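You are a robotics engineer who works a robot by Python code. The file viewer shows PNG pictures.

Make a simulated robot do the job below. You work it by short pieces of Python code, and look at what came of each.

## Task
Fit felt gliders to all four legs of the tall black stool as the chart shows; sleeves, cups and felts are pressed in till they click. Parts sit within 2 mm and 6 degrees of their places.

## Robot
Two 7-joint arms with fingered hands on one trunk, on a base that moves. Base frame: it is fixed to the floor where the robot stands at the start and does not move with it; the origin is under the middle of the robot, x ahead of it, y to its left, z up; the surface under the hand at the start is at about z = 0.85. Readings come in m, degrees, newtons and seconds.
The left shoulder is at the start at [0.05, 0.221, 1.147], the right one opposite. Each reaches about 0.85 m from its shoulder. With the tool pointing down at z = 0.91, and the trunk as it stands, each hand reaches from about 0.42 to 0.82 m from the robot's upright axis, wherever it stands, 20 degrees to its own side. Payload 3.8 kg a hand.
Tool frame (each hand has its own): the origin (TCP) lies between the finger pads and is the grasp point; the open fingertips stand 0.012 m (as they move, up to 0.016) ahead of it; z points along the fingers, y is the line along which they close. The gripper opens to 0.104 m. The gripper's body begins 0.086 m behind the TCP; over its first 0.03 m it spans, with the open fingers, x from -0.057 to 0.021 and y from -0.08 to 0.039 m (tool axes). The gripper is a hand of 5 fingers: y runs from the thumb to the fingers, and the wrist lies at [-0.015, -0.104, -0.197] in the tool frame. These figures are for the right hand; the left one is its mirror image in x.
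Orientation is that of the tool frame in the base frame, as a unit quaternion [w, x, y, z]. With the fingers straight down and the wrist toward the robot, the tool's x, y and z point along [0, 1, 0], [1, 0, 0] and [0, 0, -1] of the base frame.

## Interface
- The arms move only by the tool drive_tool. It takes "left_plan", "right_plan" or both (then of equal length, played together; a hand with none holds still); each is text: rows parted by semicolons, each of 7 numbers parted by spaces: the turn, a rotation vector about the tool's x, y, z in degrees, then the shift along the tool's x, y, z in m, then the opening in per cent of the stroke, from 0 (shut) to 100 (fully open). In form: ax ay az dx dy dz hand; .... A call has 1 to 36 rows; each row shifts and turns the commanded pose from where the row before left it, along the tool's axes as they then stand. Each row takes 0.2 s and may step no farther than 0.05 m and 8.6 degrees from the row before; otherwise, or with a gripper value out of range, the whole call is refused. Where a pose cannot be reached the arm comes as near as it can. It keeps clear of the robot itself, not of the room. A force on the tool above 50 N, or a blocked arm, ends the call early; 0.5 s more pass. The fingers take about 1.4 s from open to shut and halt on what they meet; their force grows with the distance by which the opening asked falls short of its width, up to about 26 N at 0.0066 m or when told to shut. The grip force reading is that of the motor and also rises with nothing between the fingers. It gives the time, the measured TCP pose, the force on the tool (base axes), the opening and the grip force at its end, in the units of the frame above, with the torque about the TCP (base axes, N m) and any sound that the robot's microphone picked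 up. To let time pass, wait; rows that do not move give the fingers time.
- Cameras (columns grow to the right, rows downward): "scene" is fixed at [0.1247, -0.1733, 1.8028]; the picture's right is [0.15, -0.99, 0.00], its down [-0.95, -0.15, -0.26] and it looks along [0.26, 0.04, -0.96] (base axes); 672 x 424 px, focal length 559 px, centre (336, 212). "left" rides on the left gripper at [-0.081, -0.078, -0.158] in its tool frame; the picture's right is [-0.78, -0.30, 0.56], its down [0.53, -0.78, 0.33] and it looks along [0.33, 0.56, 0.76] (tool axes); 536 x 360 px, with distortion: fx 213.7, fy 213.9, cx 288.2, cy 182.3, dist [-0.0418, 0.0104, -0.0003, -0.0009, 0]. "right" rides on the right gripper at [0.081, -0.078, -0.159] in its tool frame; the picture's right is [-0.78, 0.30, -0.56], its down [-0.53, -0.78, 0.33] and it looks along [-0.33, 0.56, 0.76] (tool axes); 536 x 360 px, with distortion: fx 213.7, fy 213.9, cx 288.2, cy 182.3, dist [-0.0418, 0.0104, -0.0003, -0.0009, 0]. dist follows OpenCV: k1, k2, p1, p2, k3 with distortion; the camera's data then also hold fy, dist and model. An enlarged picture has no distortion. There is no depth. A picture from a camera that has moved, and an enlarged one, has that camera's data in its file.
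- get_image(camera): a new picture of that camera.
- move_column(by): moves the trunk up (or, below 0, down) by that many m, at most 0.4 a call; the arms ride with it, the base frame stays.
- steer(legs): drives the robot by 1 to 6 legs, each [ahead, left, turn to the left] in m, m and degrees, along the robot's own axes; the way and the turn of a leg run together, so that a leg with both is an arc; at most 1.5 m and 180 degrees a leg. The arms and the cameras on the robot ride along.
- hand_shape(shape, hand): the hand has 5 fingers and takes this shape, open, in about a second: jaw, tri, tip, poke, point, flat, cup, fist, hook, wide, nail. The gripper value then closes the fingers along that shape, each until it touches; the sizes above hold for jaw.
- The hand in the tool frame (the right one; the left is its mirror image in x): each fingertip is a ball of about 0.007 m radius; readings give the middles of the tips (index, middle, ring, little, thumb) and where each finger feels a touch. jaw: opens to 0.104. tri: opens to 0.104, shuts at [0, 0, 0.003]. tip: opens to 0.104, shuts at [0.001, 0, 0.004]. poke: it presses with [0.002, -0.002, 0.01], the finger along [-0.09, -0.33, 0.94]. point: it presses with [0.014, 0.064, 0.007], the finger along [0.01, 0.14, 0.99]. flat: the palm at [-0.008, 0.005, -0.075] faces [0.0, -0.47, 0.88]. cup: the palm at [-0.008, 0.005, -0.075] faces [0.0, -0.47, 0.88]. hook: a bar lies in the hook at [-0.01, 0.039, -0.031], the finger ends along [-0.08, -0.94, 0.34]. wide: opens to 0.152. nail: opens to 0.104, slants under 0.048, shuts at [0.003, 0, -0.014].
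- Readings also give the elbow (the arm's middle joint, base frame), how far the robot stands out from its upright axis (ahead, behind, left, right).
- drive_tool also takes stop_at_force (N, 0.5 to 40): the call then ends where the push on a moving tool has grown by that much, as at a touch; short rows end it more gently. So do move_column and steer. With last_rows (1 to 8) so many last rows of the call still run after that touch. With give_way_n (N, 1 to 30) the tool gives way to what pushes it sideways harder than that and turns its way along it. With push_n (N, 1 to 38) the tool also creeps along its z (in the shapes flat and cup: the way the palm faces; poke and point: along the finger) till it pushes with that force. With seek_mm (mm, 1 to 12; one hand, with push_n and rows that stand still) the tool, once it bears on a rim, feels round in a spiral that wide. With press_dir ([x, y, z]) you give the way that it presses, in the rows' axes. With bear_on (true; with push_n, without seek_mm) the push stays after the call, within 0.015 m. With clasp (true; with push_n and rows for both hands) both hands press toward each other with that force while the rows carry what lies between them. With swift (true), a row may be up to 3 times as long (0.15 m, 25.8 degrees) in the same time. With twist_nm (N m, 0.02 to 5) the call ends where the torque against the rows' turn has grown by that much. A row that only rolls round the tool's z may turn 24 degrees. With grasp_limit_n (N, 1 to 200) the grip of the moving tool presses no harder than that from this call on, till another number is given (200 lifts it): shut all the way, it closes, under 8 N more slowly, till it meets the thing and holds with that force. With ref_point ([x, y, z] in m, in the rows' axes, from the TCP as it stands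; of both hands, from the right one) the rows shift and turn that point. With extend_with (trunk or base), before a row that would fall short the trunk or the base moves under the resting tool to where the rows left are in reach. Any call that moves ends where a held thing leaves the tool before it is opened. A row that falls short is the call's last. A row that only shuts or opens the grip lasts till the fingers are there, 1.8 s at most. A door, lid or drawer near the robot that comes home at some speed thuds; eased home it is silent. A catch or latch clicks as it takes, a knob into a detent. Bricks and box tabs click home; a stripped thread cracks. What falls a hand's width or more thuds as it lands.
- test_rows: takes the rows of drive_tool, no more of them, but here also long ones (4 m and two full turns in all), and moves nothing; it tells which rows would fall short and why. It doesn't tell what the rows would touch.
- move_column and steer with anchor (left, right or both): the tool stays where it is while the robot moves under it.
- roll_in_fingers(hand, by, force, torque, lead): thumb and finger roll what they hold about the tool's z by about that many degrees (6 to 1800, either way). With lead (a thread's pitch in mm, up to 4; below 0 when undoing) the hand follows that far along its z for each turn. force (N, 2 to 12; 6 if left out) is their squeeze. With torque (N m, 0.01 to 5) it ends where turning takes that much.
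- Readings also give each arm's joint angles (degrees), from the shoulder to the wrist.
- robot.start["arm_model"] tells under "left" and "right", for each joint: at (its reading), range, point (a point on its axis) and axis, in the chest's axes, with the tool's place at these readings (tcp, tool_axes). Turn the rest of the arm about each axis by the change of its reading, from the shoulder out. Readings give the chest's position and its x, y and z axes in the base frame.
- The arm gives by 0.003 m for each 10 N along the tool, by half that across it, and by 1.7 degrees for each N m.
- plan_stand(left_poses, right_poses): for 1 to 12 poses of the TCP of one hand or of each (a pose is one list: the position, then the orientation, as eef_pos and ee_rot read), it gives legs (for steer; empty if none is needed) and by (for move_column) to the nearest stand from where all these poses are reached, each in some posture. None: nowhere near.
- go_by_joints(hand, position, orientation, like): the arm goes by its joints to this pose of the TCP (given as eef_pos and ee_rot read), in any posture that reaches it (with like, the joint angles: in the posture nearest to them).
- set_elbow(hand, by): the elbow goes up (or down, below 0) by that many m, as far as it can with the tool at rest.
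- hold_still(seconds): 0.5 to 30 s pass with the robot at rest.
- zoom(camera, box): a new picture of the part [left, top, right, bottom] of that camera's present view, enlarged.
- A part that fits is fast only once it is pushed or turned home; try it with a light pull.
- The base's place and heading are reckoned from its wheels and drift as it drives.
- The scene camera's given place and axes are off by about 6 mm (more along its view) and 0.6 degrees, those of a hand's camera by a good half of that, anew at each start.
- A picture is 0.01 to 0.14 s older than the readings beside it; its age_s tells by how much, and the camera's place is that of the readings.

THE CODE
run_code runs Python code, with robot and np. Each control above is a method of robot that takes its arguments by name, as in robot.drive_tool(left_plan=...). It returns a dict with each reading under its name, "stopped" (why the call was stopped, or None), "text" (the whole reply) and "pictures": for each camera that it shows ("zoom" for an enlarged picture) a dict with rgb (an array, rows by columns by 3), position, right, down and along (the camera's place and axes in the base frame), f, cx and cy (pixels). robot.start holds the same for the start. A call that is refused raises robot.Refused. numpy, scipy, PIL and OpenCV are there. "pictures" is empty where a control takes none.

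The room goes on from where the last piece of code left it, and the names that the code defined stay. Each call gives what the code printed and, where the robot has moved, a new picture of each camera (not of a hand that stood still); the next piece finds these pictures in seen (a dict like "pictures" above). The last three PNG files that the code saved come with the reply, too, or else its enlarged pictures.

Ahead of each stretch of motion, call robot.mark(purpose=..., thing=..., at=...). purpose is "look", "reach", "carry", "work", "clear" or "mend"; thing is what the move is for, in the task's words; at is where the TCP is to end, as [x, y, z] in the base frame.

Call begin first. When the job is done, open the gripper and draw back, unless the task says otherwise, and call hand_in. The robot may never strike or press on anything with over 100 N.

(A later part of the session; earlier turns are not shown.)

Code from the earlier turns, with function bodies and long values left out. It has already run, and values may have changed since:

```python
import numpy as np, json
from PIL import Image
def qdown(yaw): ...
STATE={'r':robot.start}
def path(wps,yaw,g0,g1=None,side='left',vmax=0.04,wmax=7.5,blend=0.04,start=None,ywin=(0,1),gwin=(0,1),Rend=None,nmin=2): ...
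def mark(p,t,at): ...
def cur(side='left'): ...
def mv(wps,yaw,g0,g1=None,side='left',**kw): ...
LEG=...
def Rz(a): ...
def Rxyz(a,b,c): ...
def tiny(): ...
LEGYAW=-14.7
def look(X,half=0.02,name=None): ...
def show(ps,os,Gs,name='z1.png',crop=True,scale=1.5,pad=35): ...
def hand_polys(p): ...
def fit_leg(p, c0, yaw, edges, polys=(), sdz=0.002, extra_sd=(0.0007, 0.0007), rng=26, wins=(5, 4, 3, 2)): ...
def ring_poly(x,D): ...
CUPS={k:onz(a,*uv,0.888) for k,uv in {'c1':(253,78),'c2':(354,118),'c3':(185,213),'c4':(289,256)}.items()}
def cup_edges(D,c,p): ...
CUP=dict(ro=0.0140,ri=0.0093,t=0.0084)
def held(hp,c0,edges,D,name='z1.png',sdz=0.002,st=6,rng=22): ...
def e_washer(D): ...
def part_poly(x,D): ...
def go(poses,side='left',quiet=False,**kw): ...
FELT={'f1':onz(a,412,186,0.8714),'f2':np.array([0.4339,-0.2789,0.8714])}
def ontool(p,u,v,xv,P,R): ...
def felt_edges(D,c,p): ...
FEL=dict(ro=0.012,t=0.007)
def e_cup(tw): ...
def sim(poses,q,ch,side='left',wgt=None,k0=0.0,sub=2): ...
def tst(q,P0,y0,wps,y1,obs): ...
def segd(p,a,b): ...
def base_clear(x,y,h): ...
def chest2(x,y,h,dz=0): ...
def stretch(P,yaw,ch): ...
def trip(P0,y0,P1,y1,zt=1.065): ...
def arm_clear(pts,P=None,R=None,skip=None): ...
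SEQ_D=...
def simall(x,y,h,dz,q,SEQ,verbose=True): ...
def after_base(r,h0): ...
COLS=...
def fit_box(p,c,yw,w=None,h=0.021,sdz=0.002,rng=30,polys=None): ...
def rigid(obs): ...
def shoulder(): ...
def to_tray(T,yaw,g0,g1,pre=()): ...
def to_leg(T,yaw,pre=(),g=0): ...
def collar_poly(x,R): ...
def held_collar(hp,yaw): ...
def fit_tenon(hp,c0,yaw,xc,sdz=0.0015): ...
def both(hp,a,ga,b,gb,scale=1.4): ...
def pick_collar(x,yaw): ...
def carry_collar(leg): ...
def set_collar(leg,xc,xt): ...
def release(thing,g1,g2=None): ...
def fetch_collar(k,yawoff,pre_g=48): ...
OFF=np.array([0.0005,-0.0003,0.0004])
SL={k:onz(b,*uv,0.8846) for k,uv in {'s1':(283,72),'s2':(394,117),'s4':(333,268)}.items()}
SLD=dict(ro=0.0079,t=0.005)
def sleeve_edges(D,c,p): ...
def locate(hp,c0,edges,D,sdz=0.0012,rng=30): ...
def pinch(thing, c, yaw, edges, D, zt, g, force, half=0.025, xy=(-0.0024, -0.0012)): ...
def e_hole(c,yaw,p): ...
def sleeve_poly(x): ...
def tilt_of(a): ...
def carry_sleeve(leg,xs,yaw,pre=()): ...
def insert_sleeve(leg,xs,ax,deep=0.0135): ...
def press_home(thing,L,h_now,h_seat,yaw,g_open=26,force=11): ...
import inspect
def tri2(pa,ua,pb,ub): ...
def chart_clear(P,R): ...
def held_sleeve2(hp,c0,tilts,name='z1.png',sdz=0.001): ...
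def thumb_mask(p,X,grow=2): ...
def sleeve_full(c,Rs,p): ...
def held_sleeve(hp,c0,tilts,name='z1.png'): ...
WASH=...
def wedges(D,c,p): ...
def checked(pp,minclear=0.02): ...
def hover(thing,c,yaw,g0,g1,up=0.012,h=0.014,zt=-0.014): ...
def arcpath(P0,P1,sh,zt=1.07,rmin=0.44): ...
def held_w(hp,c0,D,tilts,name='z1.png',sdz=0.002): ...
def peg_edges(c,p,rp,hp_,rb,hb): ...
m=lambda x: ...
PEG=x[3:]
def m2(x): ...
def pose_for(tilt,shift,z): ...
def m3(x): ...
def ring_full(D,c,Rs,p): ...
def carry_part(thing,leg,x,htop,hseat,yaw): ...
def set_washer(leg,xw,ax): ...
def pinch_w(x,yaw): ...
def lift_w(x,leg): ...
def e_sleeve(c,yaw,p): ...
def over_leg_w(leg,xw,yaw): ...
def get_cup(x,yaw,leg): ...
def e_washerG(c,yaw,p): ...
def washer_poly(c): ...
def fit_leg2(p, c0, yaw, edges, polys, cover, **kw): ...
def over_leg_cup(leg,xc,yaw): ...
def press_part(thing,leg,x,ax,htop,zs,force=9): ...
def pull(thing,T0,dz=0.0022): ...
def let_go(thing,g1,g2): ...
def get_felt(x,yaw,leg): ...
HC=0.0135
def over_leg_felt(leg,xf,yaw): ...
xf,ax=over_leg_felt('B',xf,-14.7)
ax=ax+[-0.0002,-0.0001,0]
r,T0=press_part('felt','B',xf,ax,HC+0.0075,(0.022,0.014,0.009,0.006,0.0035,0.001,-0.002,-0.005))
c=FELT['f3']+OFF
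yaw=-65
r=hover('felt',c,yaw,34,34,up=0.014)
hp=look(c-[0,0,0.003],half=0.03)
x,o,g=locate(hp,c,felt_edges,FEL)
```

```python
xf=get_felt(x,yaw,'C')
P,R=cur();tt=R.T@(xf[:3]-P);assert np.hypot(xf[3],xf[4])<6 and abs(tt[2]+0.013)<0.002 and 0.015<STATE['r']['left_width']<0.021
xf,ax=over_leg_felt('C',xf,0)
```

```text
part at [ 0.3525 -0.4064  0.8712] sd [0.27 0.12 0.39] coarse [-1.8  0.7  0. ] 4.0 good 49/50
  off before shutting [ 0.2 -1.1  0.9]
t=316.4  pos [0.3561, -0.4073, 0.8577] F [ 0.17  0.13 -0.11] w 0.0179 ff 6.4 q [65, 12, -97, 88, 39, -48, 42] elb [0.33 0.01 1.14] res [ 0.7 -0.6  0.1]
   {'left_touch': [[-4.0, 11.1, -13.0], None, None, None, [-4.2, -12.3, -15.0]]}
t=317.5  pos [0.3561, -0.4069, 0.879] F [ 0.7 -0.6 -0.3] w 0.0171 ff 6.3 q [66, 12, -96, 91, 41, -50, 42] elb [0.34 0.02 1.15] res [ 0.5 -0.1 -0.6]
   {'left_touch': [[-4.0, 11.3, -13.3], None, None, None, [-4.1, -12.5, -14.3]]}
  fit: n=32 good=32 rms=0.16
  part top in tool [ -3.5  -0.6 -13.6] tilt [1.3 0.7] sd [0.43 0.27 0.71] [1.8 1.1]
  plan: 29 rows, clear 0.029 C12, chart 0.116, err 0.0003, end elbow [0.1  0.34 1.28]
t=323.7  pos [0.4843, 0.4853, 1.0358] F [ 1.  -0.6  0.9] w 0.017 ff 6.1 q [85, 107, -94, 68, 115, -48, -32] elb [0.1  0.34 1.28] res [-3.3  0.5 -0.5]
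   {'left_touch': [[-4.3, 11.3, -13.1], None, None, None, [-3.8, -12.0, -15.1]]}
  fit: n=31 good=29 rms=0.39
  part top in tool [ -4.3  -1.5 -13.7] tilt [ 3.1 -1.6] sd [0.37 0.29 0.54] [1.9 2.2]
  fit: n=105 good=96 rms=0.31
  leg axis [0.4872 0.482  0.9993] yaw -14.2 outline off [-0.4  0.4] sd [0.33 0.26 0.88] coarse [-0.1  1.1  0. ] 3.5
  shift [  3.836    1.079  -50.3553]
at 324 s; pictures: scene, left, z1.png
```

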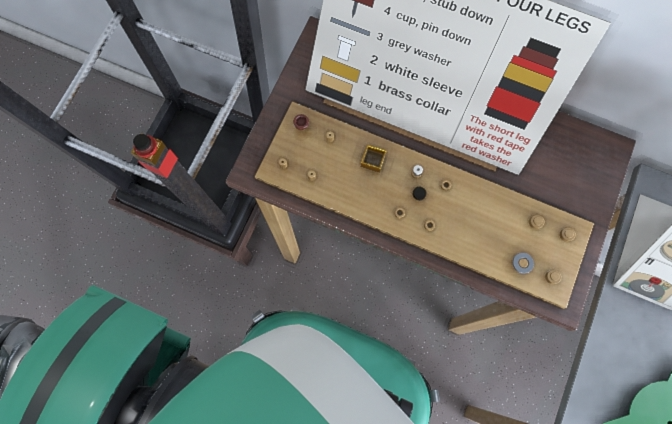

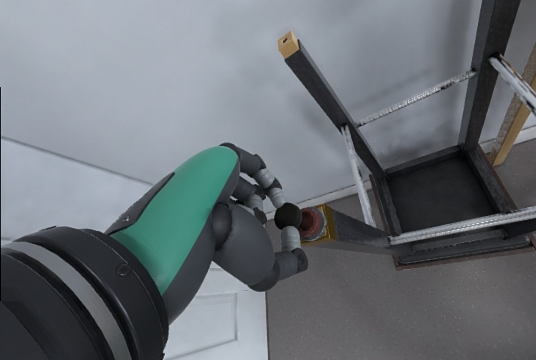

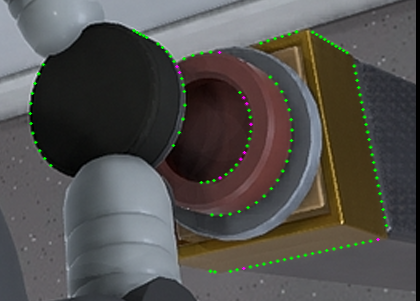

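```python
P,R=cur();T0=P+(ax+[0,0,HC+0.0075]-xf[:3]);mark('work','felt',T0);top_t=R.T@(xf[:3]-P)
r=go([(T0+[-0.001,0,0.022],R,0),(T0+[0,0,0.012],R,0)])
P,R=cur();hp=look(LEG['C']+[0,0,0.016],half=0.04)
xf,o,g=held(hp,P+R@top_t,felt_edges,FEL,name=None,sdz=0.0006,st=3)
ax,xl,ol,gl=fit_leg2(hp,ax,LEGYAW,e_cup(HC-CUP['t']),[part_poly(xf,FEL)],lambda c:[washer_poly(c),ring_poly(np.r_[c+[0,0,HC],0,0],CUP)],sdz=0.0008);both(hp,o,g,ol,gl,scale=1.6);print('  shift',(ax-xf[:3])*1e3)
```

```text
t=324.5  pos [0.4906, 0.4856, 1.0178] F [0.9 0.5 0.2] w 0.0176 ff 5.9 q [85, 105, -97, 67, 117, -46, -34] elb [0.1  0.34 1.28] res [ 1.9 -0.7 -0.8]
   {'left_touch': [[-2.9, 10.9, -14.3], None, None, None, [-3.8, -11.8, -14.5]]}
  fit: n=30 good=29 rms=0.60
  part top in tool [ -4.4  -1.7 -14.1] tilt [ 4.2 -2.2] sd [0.36 0.28 0.53] [1.9 2.4]
  fit: n=94 good=90 rms=0.22
  leg axis [0.4873 0.4816 0.999 ] yaw -14.3 outline off [-0.5  0.3] sd [0.26 0.18 0.59] coarse [-0.5 -0.4  0. ] 3.5
  shift [ -0.6189  -0.0114 -33.3279]
at 325 s; pictures: scene, left, z1.png
```

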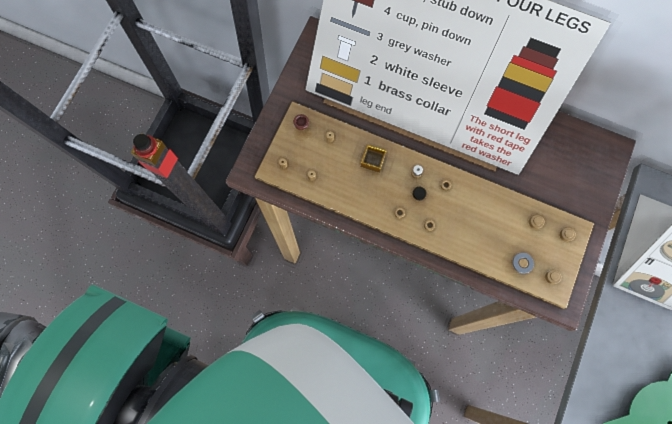

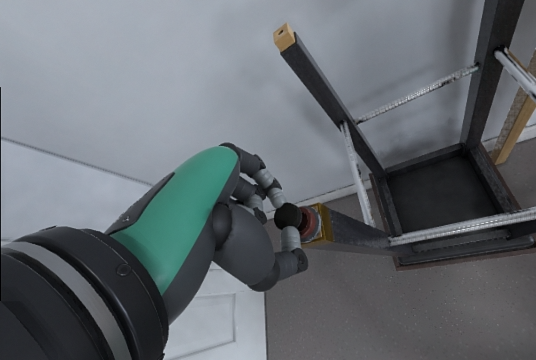

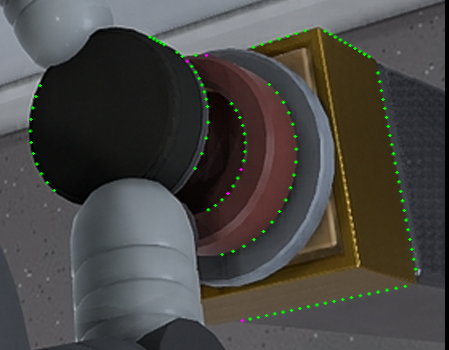

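```python
a_=Rxyz(xf[3],xf[4],0)@[0,0,-1];xf2=xf.copy();xf2[:2]+=a_[:2]*0.004
r,T0=press_part('felt','C',xf2,ax,HC+0.0075,(0.008,0.0055,0.0035,0.001,-0.002,-0.005))
if r.get('heard')=='snap': r=pull('felt',T0,0.0036)
hp=look(LEG['C']+[0,0,0.014],half=0.03);Image.fromarray(hp['rgb']).save('z1.png')
```

```text
t=326.8 STOP stopped in row 6 (left hand): the force on the tool changed  pos [0.4892, 0.4867, 1.0051] F [-1.   0.9  3.5] w 0.018 ff 6.1 q [85, 105, -99, 66, 120, -44, -36] elb [0.1  0.34 1.27] res [0.4 1.  4.2]
   {'left_touch': [[-3.1, 10.4, -13.9], None, None, None, [-2.8, -12.3, -14.6]]}
  above seat -0.8 mm
at 327 s; pictures: scene, left, z1.png
```

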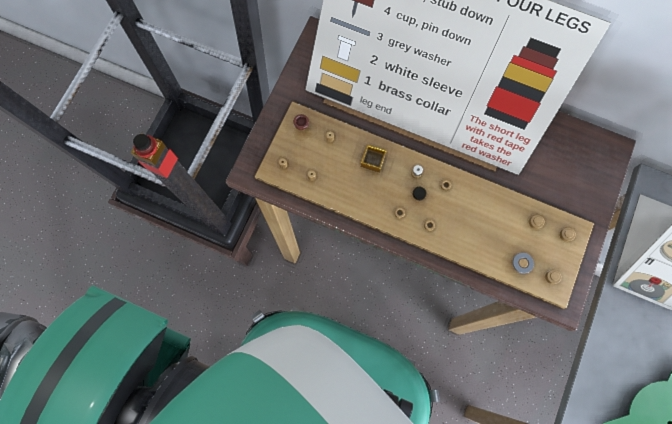

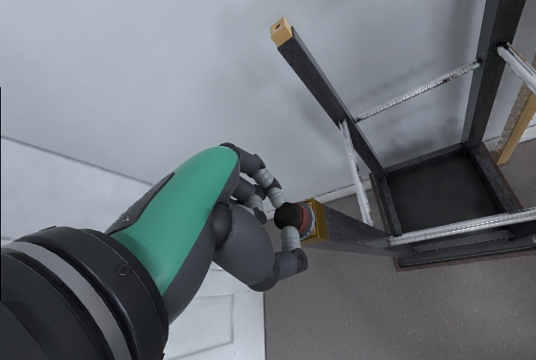

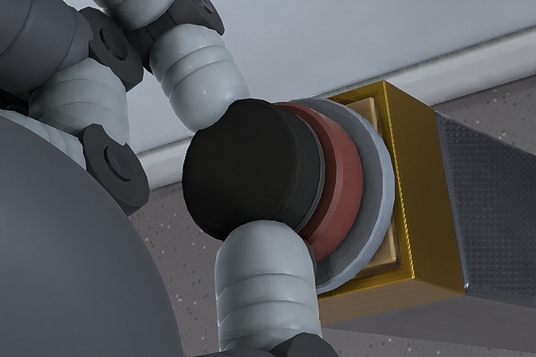

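```python
P,R=cur();hp=look(LEG['C']+[0,0,0.014],half=0.034)
xf,o,g=held(hp,P+R@top_t,felt_edges,FEL,name=None,sdz=0.0015,st=3)
ax2,xl,ol,gl=fit_leg2(hp,ax,LEGYAW,e_cup(HC-CUP['t']),[part_poly(xf,FEL)],lambda c:[washer_poly(c),ring_poly(np.r_[c+[0,0,HC],0,0],CUP)],sdz=0.0015);print((xf[:3]-ax2)*1e3)
hz=look(LEG['C']+[0,-0.004,0.016],half=0.018);im=np.clip(255*(hz['rgb']/255.)**0.6,0,255).astype(np.uint8);Image.fromarray(im).resize((1072,720),Image.LANCZOS).save('z1.png')
```

```text
fit: n=31 good=26 rms=0.40
  part top in tool [ -5.   -1.8 -15.4] tilt [ 3.8 -1.8] sd [0.52 0.39 0.9 ] [1.9 2.2]
  fit: n=70 good=70 rms=0.26
  leg axis [0.4872 0.4814 0.9974] yaw -14.6 outline off [-0.6  0.3] sd [0.3  0.21 0.67] coarse [-1.4 -0.4  0. ] 4.4
[-0.0024 -0.3417 22.1163]
at 327 s; pictures: z1.png
```

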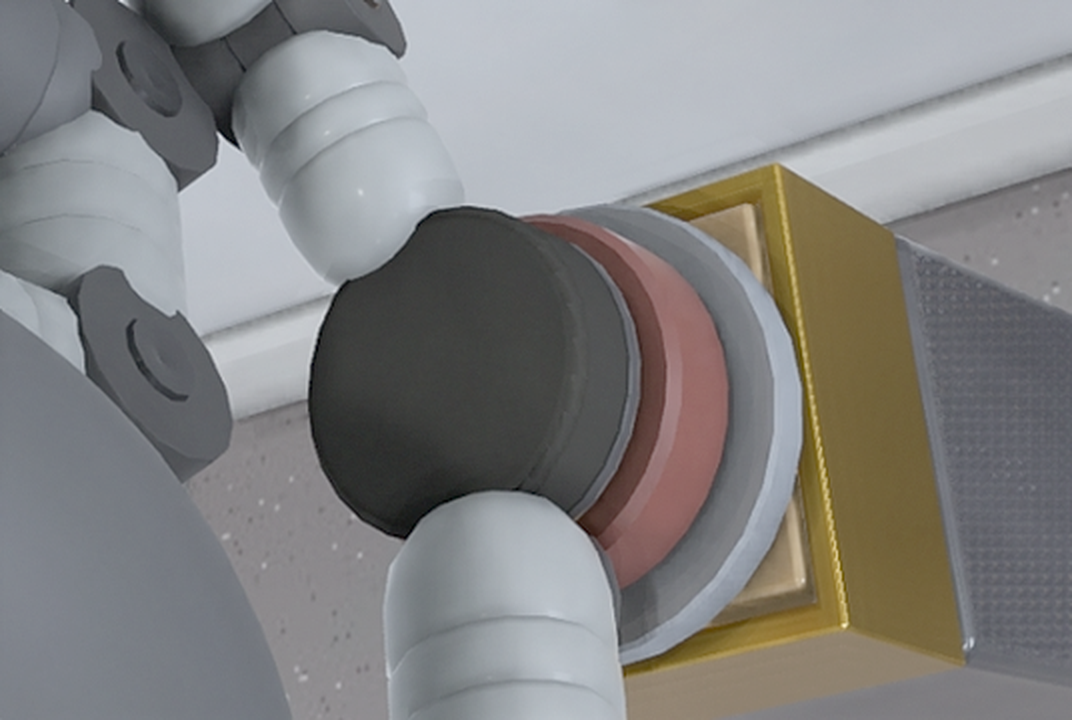

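```python
P,R=cur();Tn=xf[:3]-R@np.array([-0.0038,-0.0016,-0.0120]);mark('mend','felt',Tn)
go([(P+[0,0,0.001],R,26),(Tn,R,26)],quiet=True)
hp=look(LEG['C']+[0,0,0.018],half=0.028);x,o,g=held(hp,xf[:3],felt_edges,FEL,name='z1.png',sdz=0.0015,st=3)
```

```text
fit: n=43 good=40 rms=0.39
  part top in tool [ -3.4  -1.1 -13.9] tilt [ 3.  -2.5] sd [0.36 0.32 0.71] [1.4 1.5]
at 328 s; pictures: scene, left, z1.png
```

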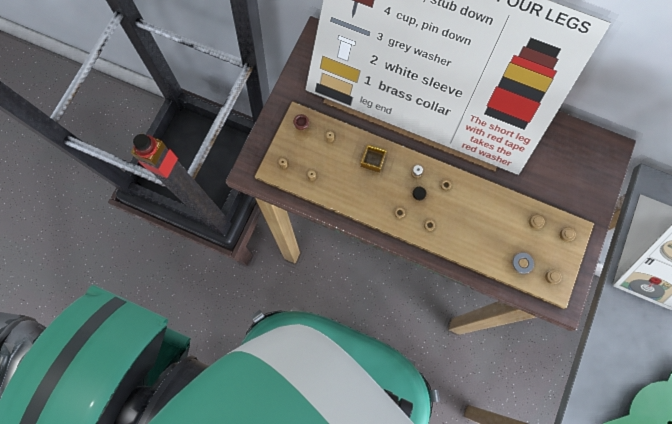

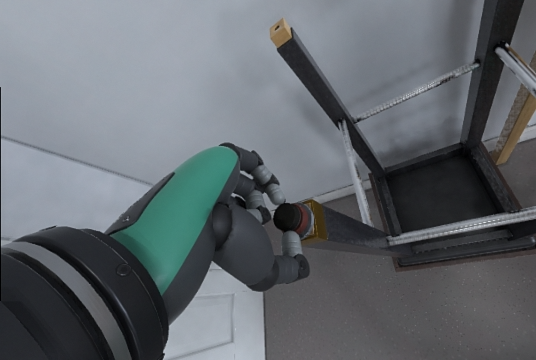

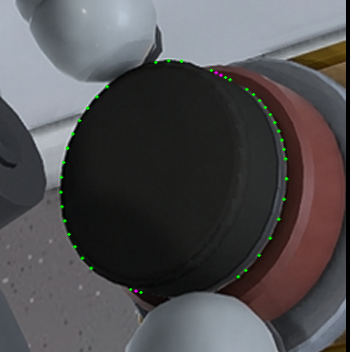

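```python
P,R=cur();Tn=P+[0,0,0.0021]
r=go([(Tn,R,26),(Tn,R,0)],grasp_limit_n=7)
T0=Tn-[0,0,0.001];mark('work','felt',T0)
r=go([(T0+[0,0,z],R,0) for z in (-0.001,-0.003,-0.0055)],stop_at_force=11)
if r.get('heard')=='snap': r=pull('felt',T0,0.0032)
hp=look(LEG['C']+[0,0,0.014],half=0.03);Image.fromarray(hp['rgb']).save('z1.png')
```

```text
t=329.4  pos [0.4897, 0.4855, 1.0099] F [-0.7  0.3  0.2] w 0.021 ff 6.4 q [85, 105, -98, 67, 118, -44, -35] elb [0.1  0.34 1.28] res [1.  0.5 0.2]
   {'left_touch': [[-4.0, 12.5, -13.2], None, None, None, [-3.3, -11.5, -12.0]]}
t=330.5  pos [0.4883, 0.4858, 1.009] F [-0.9  2.2  8.9] w 0.0183 ff 7.0 q [85, 105, -98, 66, 119, -44, -35] elb [0.1  0.34 1.27] res [-0.4  0.8  5.8]
   {'left_touch': [[-3.6, 12.0, -11.7], None, None, None, [-3.0, -12.2, -11.0]], 'heard': 'snap'}
t=332.0  pos [0.488, 0.4863, 1.0123] F [ 0.94  0.58 -1.  ] w 0.0174 ff 6.6 q [84, 105, -97, 67, 118, -45, -34] elb [0.1  0.34 1.28] res [-0.7  1.3  0.4]
   {'left_touch': [[-4.0, 12.6, -7.3], None, None, None, [-3.8, -12.5, -8.3]]}
at 332 s; pictures: scene, left, z1.png
```

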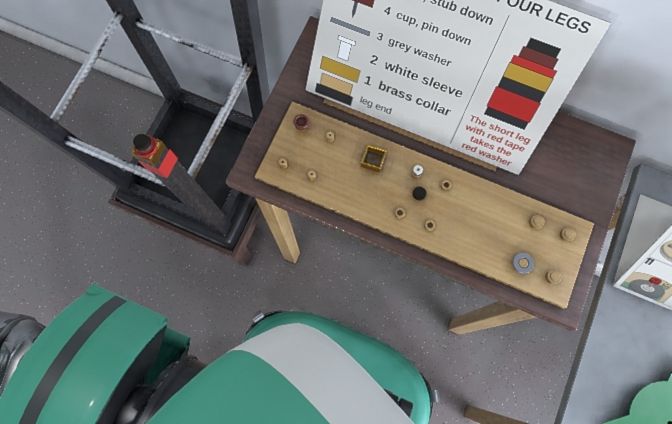

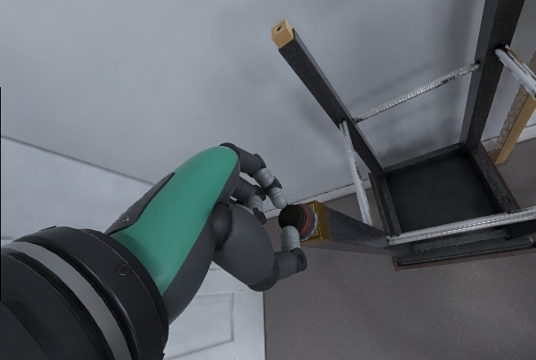

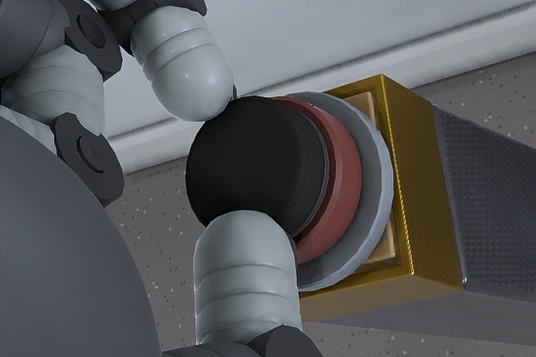

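```python
r=STATE['r'];print(r['robot x, y, heading'],r['chest position'],r['stands out'],r['right_eef_pos'],r['right_elbow'])
q=r['left_joint angles']
q0=[59,59,-81,109,40,-49,49]
for st in [(0.03,0.0,-42),(0.03,0.0,-45),(0.04,0.02,-45),(0.05,0.0,-38)]:
    print(st,base_clear(*st));simall(*st,0,q0,SEQ_D)
```

```text
[0.0008, -0.1606, -15.0] [-0.0205, -0.1542, 1.2754] [0.464, 0.353, 0.816, 0.519] [0.2686, -0.7075, 1.1505] [-0.1997, -0.5794, 1.4162]
(0.03, 0.0, -42) 0.038884545173535345
0 D clear 0.035 D12 err 0.0003 j4 17 23 pick [ 53  43 -80 108  22 -88  99] [0.45 0.16 1.13] leg [ 68  94 -89  45 128 -42 -35] [0.4  0.36 1.27]
1 D clear 0.035 A2 err 0.0003 j4 18 25 pick [ 56  37 -80  99  24 -67  72] [0.45 0.13 1.13] leg [ 60  98 -81  60  94 -37  18] [0.38 0.37 1.28]
2 D clear 0.036 D12 err 0.0003 j4 16 31 pick [ 62   0 -84  60  36 -51  44] [ 0.36 -0.04  1.13] leg [ 58  98 -80  60  95 -37  18] [0.38 0.37 1.28]
3 D clear 0.034 D12 err 0.0002 j4 11 20 pick [ 45  75 -78 123  21 -61  86] [0.43 0.31 1.2 ] leg [ 57  98 -79  60  95 -37  18] [0.38 0.37 1.28]
4 D clear 0.020 A2 err 0.0003 j4 16 26 pick [ 52  35 -80 100  21 -67  71] [0.44 0.12 1.11] leg [ 56  98 -78  60  95 -36  18] [0.38 0.37 1.28]
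(0.03, 0.0, -45) 0.044973928170472854
0 D clear 0.035 B12 err 0.0002 j4 16 23 pick [ 53  47 -79 110  22 -88 101] [0.46 0.16 1.14] leg [ 75  98 -98  47 130 -42 -36] [0.4  0.36 1.27]
1 D clear 0.036 D12 err 0.0003 j4 17 25 pick [ 55  41 -79 101  24 -68  75] [0.46 0.13 1.13] leg [ 63 102 -87  61  98 -35  17] [0.39 0.37 1.29]
2 D clear 0.036 D12 err 0.0003 j4 15 31 pick [ 61   4 -83  64  34 -52  46] [ 0.37 -0.04  1.13] leg [ 61 102 -86  61  98 -35  17] [0.39 0.37 1.29]
3 D clear 0.034 D12 err 0.0003 j4 9 20 pick [ 46  79 -80 125  20 -60  90] [0.44 0.3  1.22] leg [ 60 102 -85  61  99 -35  17] [0.39 0.37 1.29]
4 D clear 0.024 A2 err 0.0003 j4 15 26 pick [ 51  38 -78 102  21 -68  72] [0.45 0.12 1.11] leg [ 58 102 -84  61  99 -34  17] [0.39 0.37 1.29]
(0.04, 0.02, -45) 0.023900365084337474
0 D clear 0.035 B12 err 0.0003 j4 17 23 pick [ 53  43 -79 108  22 -90 102] [0.47 0.16 1.13] leg [ 74 102 -96  56 124 -39 -28] [0.39 0.39 1.28]
1 D clear 0.036 D12 err 0.0003 j4 16 25 pick [ 55  37 -79  98  24 -69  75] [0.46 0.13 1.13] leg [ 60 105 -85  68  92 -34  26] [0.39 0.39 1.3 ]
2 D clear 0.036 D12 err 0.0003 j4 16 31 pick [ 62  -1 -82  56  35 -51  44] [ 0.36 -0.04  1.13] leg [ 58 105 -84  68  93 -34  26] [0.39 0.39 1.3 ]
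3 D clear 0.034 D12 err 0.0003 j4 9 20 pick [ 43  75 -77 124  20 -64  90] [0.46 0.31 1.2 ] leg [ 57 105 -83  68  93 -34  26] [0.39 0.39 1.3 ]
4 D clear 0.019 A2 err 0.0003 j4 15 26 pick [ 51  34 -78  99  20 -69  72] [0.45 0.12 1.11] leg [ 55 105 -82  68  94 -33  26] [0.39 0.39 1.3 ]
(0.05, 0.0, -38) 0.017333043390840852
0 D clear 0.028 A2 err 0.0003 j4 17 23 pick [ 54  37 -81 107  20 -90  99] [0.45 0.16 1.12] leg [ 64  93 -82  53 121 -41 -29] [0.39 0.39 1.27]
1 D clear 0.027 A2 err 0.0003 j4 17 25 pick [ 56  31 -81  97  23 -69  72] [0.45 0.13 1.12] leg [ 56  97 -75  65  88 -38  24] [0.38 0.39 1.28]
2 D clear 0.036 D12 err 0.0003 j2 16 31 pick [ 61  -7 -85  56  35 -50  43] [ 0.36 -0.04  1.13] leg [ 55  97 -74  65  88 -38  24] [0.38 0.39 1.28]
3 D clear 0.034 D12 err 0.0003 j4 10 20 pick [ 43  70 -76 123  20 -64  84] [0.44 0.31 1.18] leg [ 54  97 -73  65  88 -38  24] [0.38 0.39 1.28]
4 D clear 0.013 A2 err 0.0003 j4 15 26 pick [ 53  29 -81  98  20 -69  70] [0.44 0.12 1.1 ] leg [ 52  97 -72  65  89 -38  24] [0.38 0.39 1.28]
at 332 s; pictures: none, as the robot has not moved
```

```python
P,R=cur();mark('clear','felt',P+[0,0,0.05]);go([(P,R,30)],quiet=True)
hp=look(LEG['C']+[0,0,0.014],half=0.03);x,o,g=held(hp,LEG['C']+[0,0,0.021],felt_edges,FEL,name='z0.png');print((x[:3]-LEG['C'])*1e3)
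LEG['D']=np.array([0.8065,0.3975,0.999])
c,yw=COLS['c1'];c=c+OFF;yaw=yw;mark('reach','brass collar',c+[0,0,-0.004])
P,R=cur()
go(to_tray(c+[0,0,0.045],yaw,30,60,pre=[(P+[0,0,0.014],R,30)]))
r=robot.hand_shape(shape='tri',hand='left');STATE['r']=r;print(r['left_shape'],r['left_width'],r['left_ft_force'],r.get('left_touch'))
hp=look(c+[0,0,-0.008],half=0.04);x,o,g=fit_box(hp,c,yw);show([hp],[o],[g],scale=1.2,pad=40,name='z1.png')
```

```text
fit: n=46 good=44 rms=0.30
  part top in tool [-4.9 -1.3 -8.2] tilt [ 2.3 -2.5] sd [0.37 0.33 0.79] [1.7 1.7]
[-0.3687 -1.0172 21.5279]
  plan: 22 rows, clear 0.032 C12, chart 0.072, err 0.0003, end elbow [0.33 0.16 1.17]
t=338.9  pos [0.4849, -0.1916, 0.9296] F [ 0.5  0.3 -0.9] w 0.0627 ff 0.0 q [66, 42, -87, 111, 30, -75, 81] elb [0.32 0.16 1.18] res [ 0.2 -0.9  2.2]
tri 0.0964 [0.5, 0.4, 0.0] None
  fit: n=108 good=95 rms=0.47
  box [ 0.4839 -0.1898  0.8823 -9.6375] sd [0.0002 0.0002 0.0004 0.3139] coarse [-0.8  0.8  0. ] 3.6
at 340 s; pictures: scene, left, z0.png, z1.png
```

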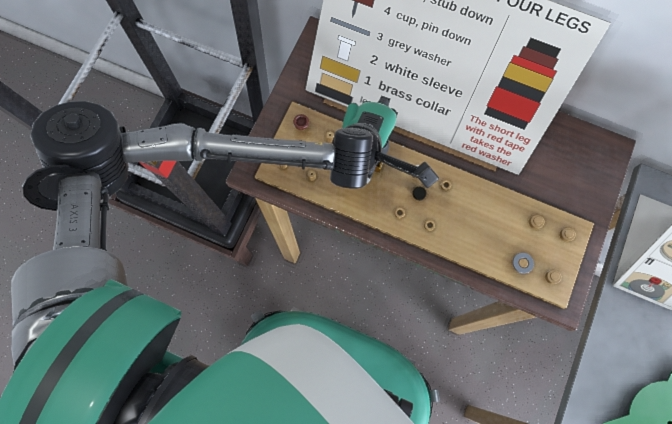

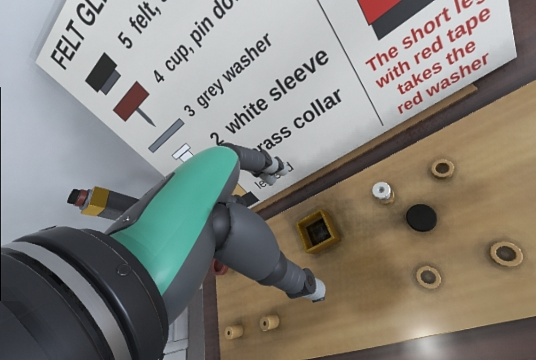

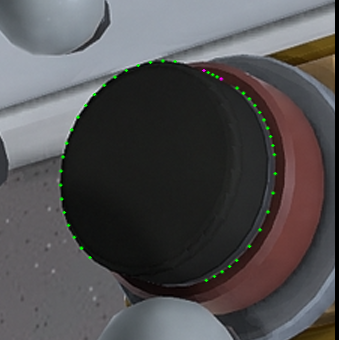

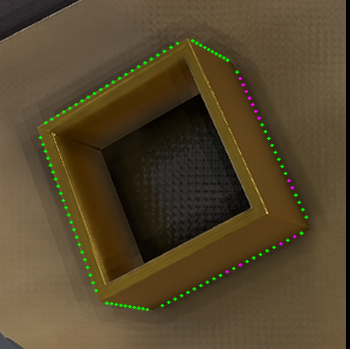

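```python
hb=look(LEG['B']+[0,0,0.005],half=0.03);Image.fromarray(hb['rgb']).resize((804,540),Image.LANCZOS).save('z2.png')
pick_collar(x,x[3])
P,R=cur();mark('carry','brass collar',LEG['D']+[0,0,-0.005])
r=go(checked(mv([P+[0,0,0.08],P+[-0.005,0.06,0.17]],LEGYAW+15,0,blend=0.05)))
hp=look(cur()[0]+[0,0,-0.008],half=0.04);xc,oc,gc=held_collar(hp,LEGYAW+15);show([hp],[oc],[gc],scale=1.2,pad=40,name='z1.png')
```

```text
t=345.5  pos [0.4852, -0.1907, 0.8784] F [-0.06  0.02 -0.12] w 0.0287 ff 26.1 q [63, 40, -90, 106, 25, -71, 84] elb [0.32 0.15 1.16] res [ 0.3 -0.3  0.5]
   {'left_touch': [[-9.3, 16.7, 4.4], [9.3, 17.8, 2.9], None, None, [-0.5, -18.9, 2.9]]}
  plan: 7 rows, clear 0.072 A2, chart 0.052, err 0.0003, end elbow [0.32 0.21 1.22]
t=347.3  pos [0.4797, -0.1292, 1.0467] F [ 0.4  0.6 -0.6] w 0.0281 ff 26.0 q [75, 53, -77, 124, 44, -91, 83] elb [0.32 0.21 1.22] res [-0.3  1.3 -1.3]
   {'left_touch': [[-9.0, 16.6, 4.0], [8.6, 17.6, 2.6], None, None, [-0.5, -18.7, 3.4]]}
  fit: n=152 good=144 rms=0.33
  collar bottom in tool [ 0.4 -1.8 16.5] tilt [ 2.1 -0.2] yaw -0.4
at 347 s; pictures: scene, left, z2.png, z1.png
```

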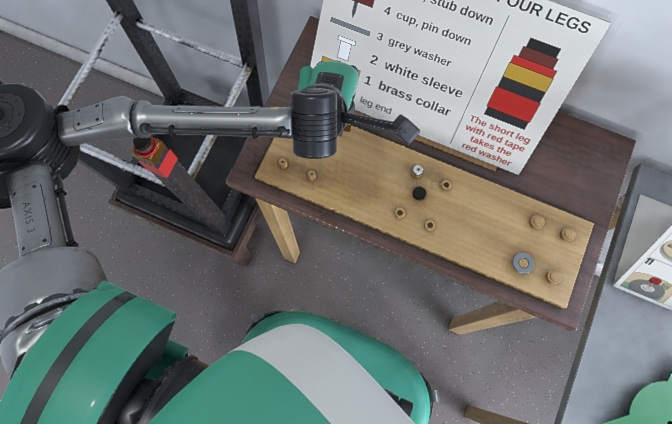

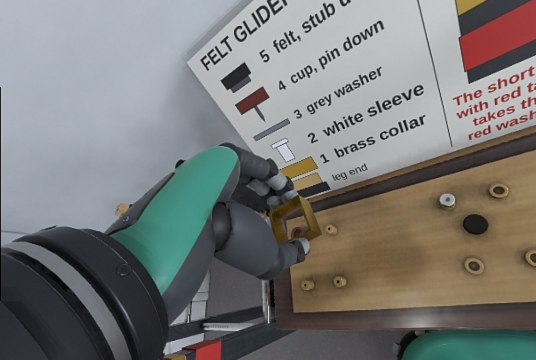

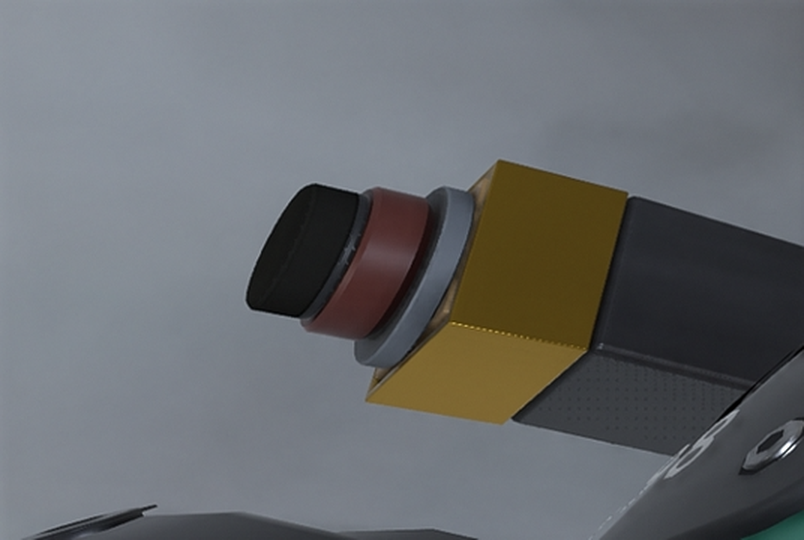

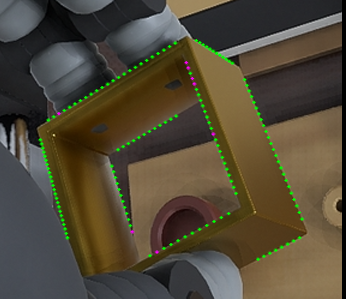

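```python
x0,y0,h0=STATE['r']['robot x, y, heading'];goal=np.array([0.03,0.0]);th=np.radians(-30)
def V(t): return np.array([[np.sin(t)/t,-(1-np.cos(t))/t],[(1-np.cos(t))/t,np.sin(t)/t]])
leg=np.linalg.solve(V(th),Rz(h0)[:2,:2].T@(goal-[x0,y0]));print(leg)
P,R=cur();Pl=Rz(h0).T@(P-[x0,y0,0]);El=Rz(h0).T@(np.array(STATE['r']['left_elbow'])-[x0,y0,0])
ok=True
for s in np.linspace(0.01,1,8):
    b=np.array([x0,y0])+Rz(h0)[:2,:2]@V(th*s)@(leg*s);h=h0-30*s;Ph=Rz(h)@Pl+np.r_[b,0]
    bc=base_clear(*b,h);cc=min(chart_clear(Ph,Rz(-30*s)@R));print(b.round(3),round(h),round(bc,3),Ph.round(3),cc,(Rz(h)@El+np.r_[b,0]).round(2));ok&=bc>0.03 and cc>0.03
assert ok
mark('carry','brass collar',Ph)
r=robot.steer(legs=[[float(leg[0]),float(leg[1]),-30]]);after_base(r,h0);tiny()
```

```text
[-0.0556  0.1555]
[ 0.001 -0.159] -15 0.069 [ 0.48  -0.131  1.048] 0.1486 [0.32 0.21 1.22]
[-0.    -0.136] -20 0.088 [ 0.48  -0.143  1.048] 0.1456 [0.34 0.21 1.22]
[ 0.001 -0.112] -24 0.111 [ 0.479 -0.155  1.048] 0.1436 [0.37 0.21 1.22]
[ 0.003 -0.089] -28 0.1 [ 0.477 -0.167  1.048] 0.1426 [0.39 0.2  1.22]
[ 0.007 -0.066] -32 0.086 [ 0.474 -0.179  1.048] 0.1426 [0.42 0.19 1.22]
[ 0.013 -0.044] -37 0.071 [ 0.47  -0.191  1.048] 0.1437 [0.44 0.19 1.22]
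[ 0.021 -0.021] -41 0.058 [ 0.466 -0.202  1.048] 0.1458 [0.47 0.17 1.22]
[ 0.03 -0.  ] -45 0.045 [ 0.46  -0.213  1.048] 0.1488 [0.49 0.16 1.22]
None [0.0304, 0.0041, -45.3] [ 0.458  -0.2135  1.0489] -30.067797003307394 [75.1, 53.0, -77.3, 124.4, 44.1, -90.9, 83.1] [0.0144, 0.0157, 1.2745] [0.515, 0.368, 0.501, 0.521] None
at 349 s; pictures: scene, right, left
```

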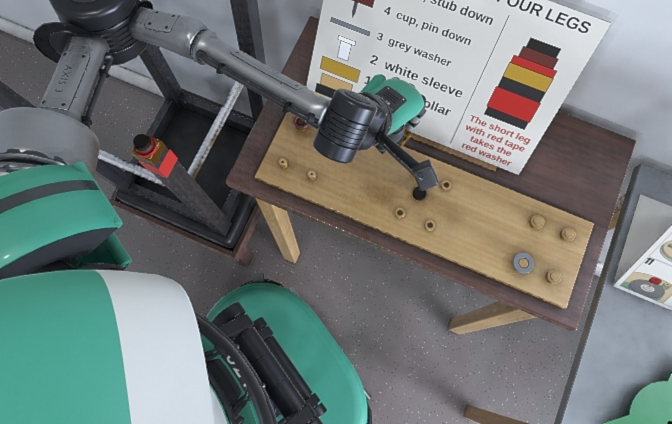

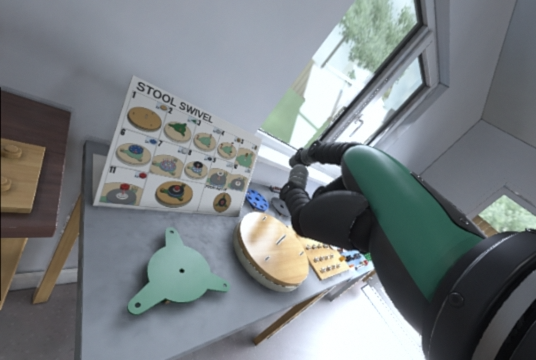

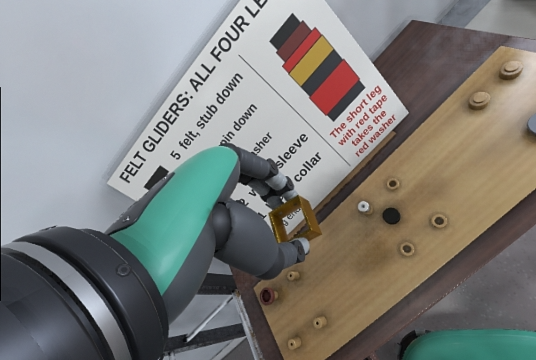

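```python
old={'s1':SL['s1']+OFF+[0.0003,0.0005,0.0004],'f2':FELT['f2']+OFF+[0.0002,0.0003,-0.0003],'c1':CUPS['c1']+OFF+[0.0006,0.0015,-0.0013],'p':np.array([0.3993,-0.5399,0.8745]),'p1':np.array([0.4139,-0.4855,0.875])}
new={};ims=[]
def pegE(D,c,p): return peg_edges(c,p,*PEG)
for k,ed,D in [('s1',sleeve_edges,SLD),('f2',felt_edges,FEL),('c1',cup_edges,CUP),('p',pegE,None),('p1',pegE,None)]:
    h_=look(old[k],half=0.035);x,o,g=locate(h_,old[k],ed,D,sdz=0.0001,rng=40);new[k]=x;ims.append((h_,o,g));print(k,(x-old[k])*1e3)
show([i[0] for i in ims],[i[1] for i in ims],[i[2] for i in ims],scale=1.5)
```

```text
part at [ 0.4693 -0.2694  0.8854] sd [0.07 0.07 0.1 ] coarse [-2.6  0.4  0. ] 12.9 good 80/101
s1 [-2.6579  0.2234  0.0031]
  part at [ 0.4316 -0.2784  0.8715] sd [0.08 0.07 0.1 ] coarse [-3.2  0.5  0. ] 23.3 good 57/57
f2 [-3.049   0.5017  0.0048]
  part at [ 0.5291 -0.0525  0.8871] sd [0.12 0.15 0.1 ] coarse [ 1.   0.6 -0. ] 7.9 good 38/38
c1 [ 0.9031  0.4432 -0.0001]
  part at [ 0.3955 -0.539   0.8745] sd [0.07 0.11 0.1 ] coarse [-3.7  1.2  0. ] 6.2 good 82/123
p [-3.8268  0.9156 -0.    ]
  part at [ 0.41   -0.4848  0.875 ] sd [0.07 0.09 0.1 ] coarse [-4.   0.8  0. ] 7.1 good 95/123
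p1 [-3.8738  0.6927  0.0011]
at 349 s; pictures: z1.png
```

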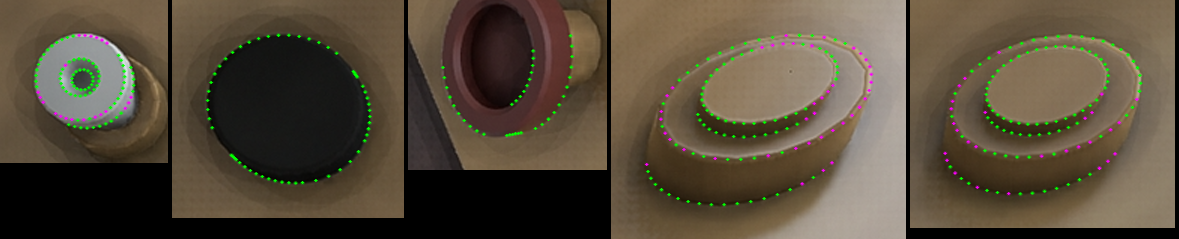

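```python
def drift(p):
    p=np.array(p,float);th=np.radians(-0.33);c=np.array([0.45,-0.27,0]);return Rz(np.degrees(th))@(p-c)+c+[-0.0025,0.0005,0]
for k in LEG: LEG[k]=drift(LEG[k])
WD=drift(WASH['w2']);print(LEG,WD)
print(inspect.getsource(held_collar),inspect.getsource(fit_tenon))
L=LEG['D'];Tg=L+[0,0,0.046];mark('carry','brass collar',L+[0,0,-0.005])
P,R=cur();w=arcpath(np.r_[P[:2],0.9],Tg,shoulder(),zt=1.085)[1:];print(np.round(w,3))
r=go(checked(path(w,LEGYAW-0.3,0,start=cur(),blend=0.07,vmax=0.042,ywin=(0.1,0.92))))
hp=look(L+[0,0,0.018],half=0.045)
xc,oc,gc=held_collar(hp,LEGYAW);xt,ot,gt=fit_tenon(hp,L,LEGYAW,xc);both(hp,oc,gc,ot,gt,scale=1.6);print('  shift',(xt[:3]-xc[:3])*1e3,'turn',xt[3]-xc[5])
```

```text
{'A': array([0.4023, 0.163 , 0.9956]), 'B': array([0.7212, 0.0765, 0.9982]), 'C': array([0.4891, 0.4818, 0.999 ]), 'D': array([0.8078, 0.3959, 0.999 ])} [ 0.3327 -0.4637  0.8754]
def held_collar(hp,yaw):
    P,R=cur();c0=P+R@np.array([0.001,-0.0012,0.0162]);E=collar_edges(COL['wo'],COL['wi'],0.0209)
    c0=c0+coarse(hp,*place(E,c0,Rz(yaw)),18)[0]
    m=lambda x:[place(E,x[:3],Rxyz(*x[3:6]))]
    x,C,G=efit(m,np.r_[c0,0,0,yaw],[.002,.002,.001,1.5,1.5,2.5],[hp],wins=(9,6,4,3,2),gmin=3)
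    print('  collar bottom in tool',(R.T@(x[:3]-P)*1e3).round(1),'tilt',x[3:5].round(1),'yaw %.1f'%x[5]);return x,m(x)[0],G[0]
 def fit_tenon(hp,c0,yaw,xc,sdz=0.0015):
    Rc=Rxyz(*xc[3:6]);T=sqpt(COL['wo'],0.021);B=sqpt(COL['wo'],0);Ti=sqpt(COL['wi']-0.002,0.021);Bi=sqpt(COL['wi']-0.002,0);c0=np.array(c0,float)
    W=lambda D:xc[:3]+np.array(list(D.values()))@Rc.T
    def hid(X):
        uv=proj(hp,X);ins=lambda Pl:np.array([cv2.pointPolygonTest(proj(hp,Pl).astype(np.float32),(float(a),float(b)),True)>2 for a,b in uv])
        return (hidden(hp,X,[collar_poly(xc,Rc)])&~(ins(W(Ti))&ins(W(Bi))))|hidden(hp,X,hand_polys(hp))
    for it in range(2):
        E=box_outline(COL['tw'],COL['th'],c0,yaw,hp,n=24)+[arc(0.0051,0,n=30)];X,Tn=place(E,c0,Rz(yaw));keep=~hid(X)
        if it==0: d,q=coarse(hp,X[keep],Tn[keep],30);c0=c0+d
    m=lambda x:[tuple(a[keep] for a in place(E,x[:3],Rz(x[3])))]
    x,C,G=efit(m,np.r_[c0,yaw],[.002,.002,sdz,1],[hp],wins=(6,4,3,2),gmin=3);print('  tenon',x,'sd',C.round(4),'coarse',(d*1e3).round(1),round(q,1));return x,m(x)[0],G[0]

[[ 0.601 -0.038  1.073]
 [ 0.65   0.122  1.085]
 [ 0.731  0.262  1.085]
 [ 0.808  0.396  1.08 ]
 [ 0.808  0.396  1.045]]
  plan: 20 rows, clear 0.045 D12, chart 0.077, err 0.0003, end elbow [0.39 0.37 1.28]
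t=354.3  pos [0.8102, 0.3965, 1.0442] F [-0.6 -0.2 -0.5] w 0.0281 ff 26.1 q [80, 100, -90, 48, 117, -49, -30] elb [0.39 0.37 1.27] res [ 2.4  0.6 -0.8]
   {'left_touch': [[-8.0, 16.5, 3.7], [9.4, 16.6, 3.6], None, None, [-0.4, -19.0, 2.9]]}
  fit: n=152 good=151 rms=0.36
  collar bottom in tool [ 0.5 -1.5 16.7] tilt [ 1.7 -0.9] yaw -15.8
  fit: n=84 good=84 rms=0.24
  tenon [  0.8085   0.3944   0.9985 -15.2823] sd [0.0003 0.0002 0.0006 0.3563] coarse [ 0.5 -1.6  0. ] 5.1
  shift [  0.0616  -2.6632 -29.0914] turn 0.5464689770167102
at 354 s; pictures: scene, left, z1.png
```

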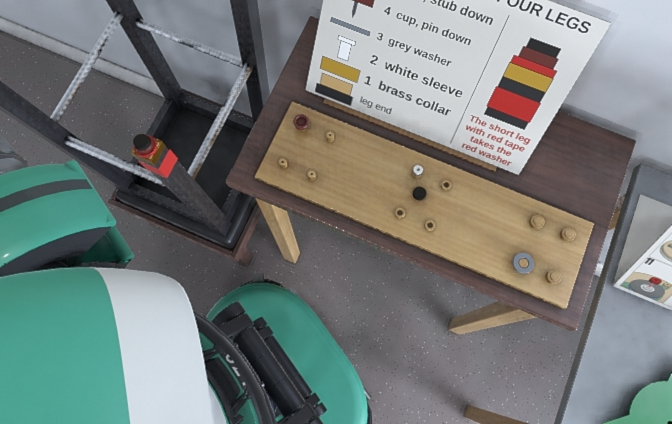

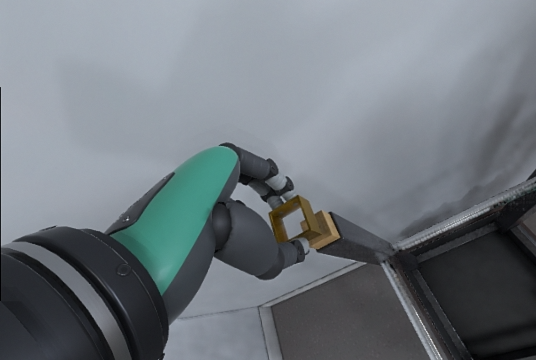

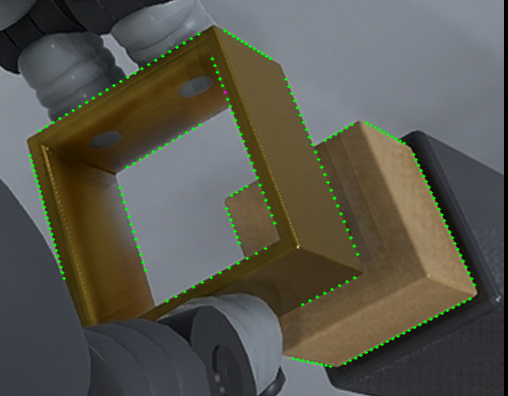

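```python
gap=set_collar('D',xc,xt)
hp=look(LEG['D']+[0,0,-0.008],half=0.036);Image.fromarray(hp['rgb']).resize((804,540),Image.LANCZOS).save('z1.png')
```

```text
t=357.3 STOP stopped in row 11 (left hand): the force on the tool changed pos [0.8094, 0.3937, 0.9945] F [0.4 2.3 0. ] w 0.0274 ff 26.1 q [79, 98, -100, 47, 128, -42, -34] elb [0.4  0.36 1.27] res [-0.4  0.2  4.3]
   {'left_touch': [[-9.4, 16.8, 4.3], [7.4, 16.5, 3.2], None, None, [-0.5, -19.3, 3.0]]}
  above seat 0.3 mm
at 357 s; pictures: scene, left, z1.png
```

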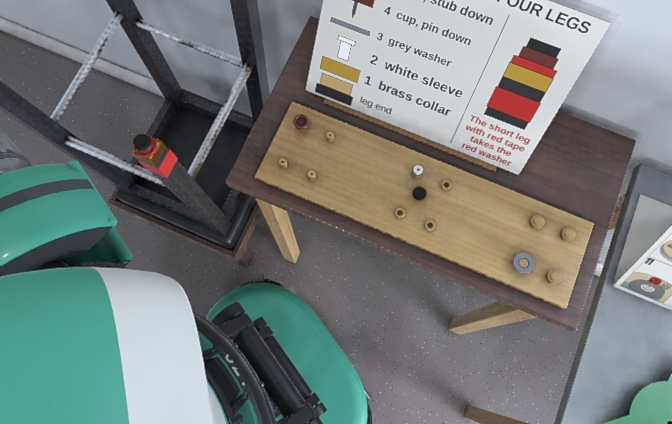

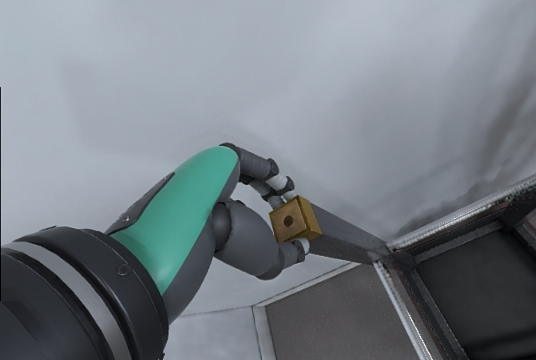

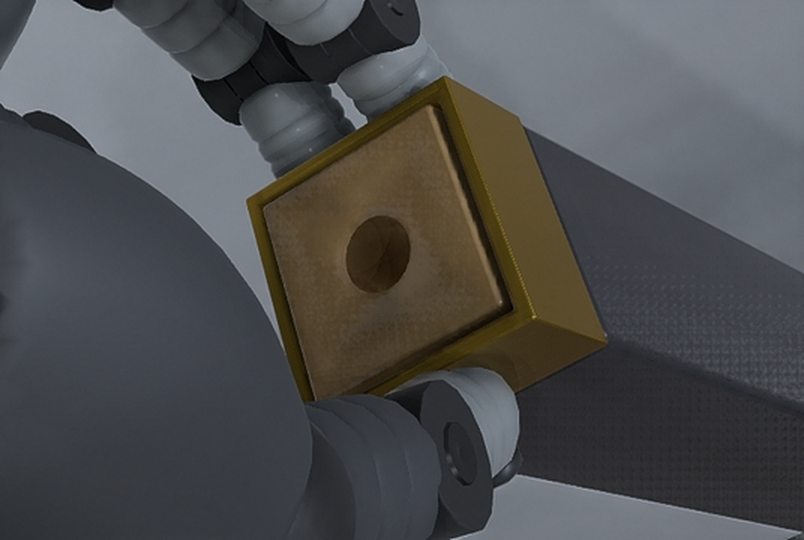

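```python
release('brass collar',48)
c=new['s1'];yaw=-40;R=qdown(yaw);T=c+[0,0,0.024]-R@np.array([-0.0024,-0.0012,0]);mark('reach','white sleeve',T-[0,0,0.039])
P,Rc=cur()
r=go(to_tray(T,yaw,48,60,pre=[(P+[0,0,0.016],Rc,48)]))
r=robot.hand_shape(shape='nail',hand='left');STATE['r']=r;print(r['left_shape'],r['left_width'],r['left_ft_force'],r.get('left_touch'),r['left_elbow'])
hp=look(c,half=0.025);x,o,g=locate(hp,c,sleeve_edges,SLD,sdz=0.001);show([hp],[o],[g],scale=1.5,pad=90)
```

```text
plan: 24 rows, clear 0.028 D12, chart 0.061, err 0.0002, end elbow [0.47 0.13 1.16]
t=364.6  pos [0.4708, -0.268, 0.91] F [ 0.8 -0.1 -0.2] w 0.0612 ff 0.1 q [62, 44, -82, 106, 29, -71, 75] elb [0.47 0.13 1.16] res [-1.   0.3  0.6]
nail 0.0954 [0.4, 0.6, -0.7] None [0.466, 0.1307, 1.1591]
  part at [ 0.4705 -0.2706  0.8854] sd [0.42 0.06 0.69] coarse [ 1.2 -1.1  0. ] 6.7 good 83/101
at 366 s; pictures: scene, left, z1.png
```

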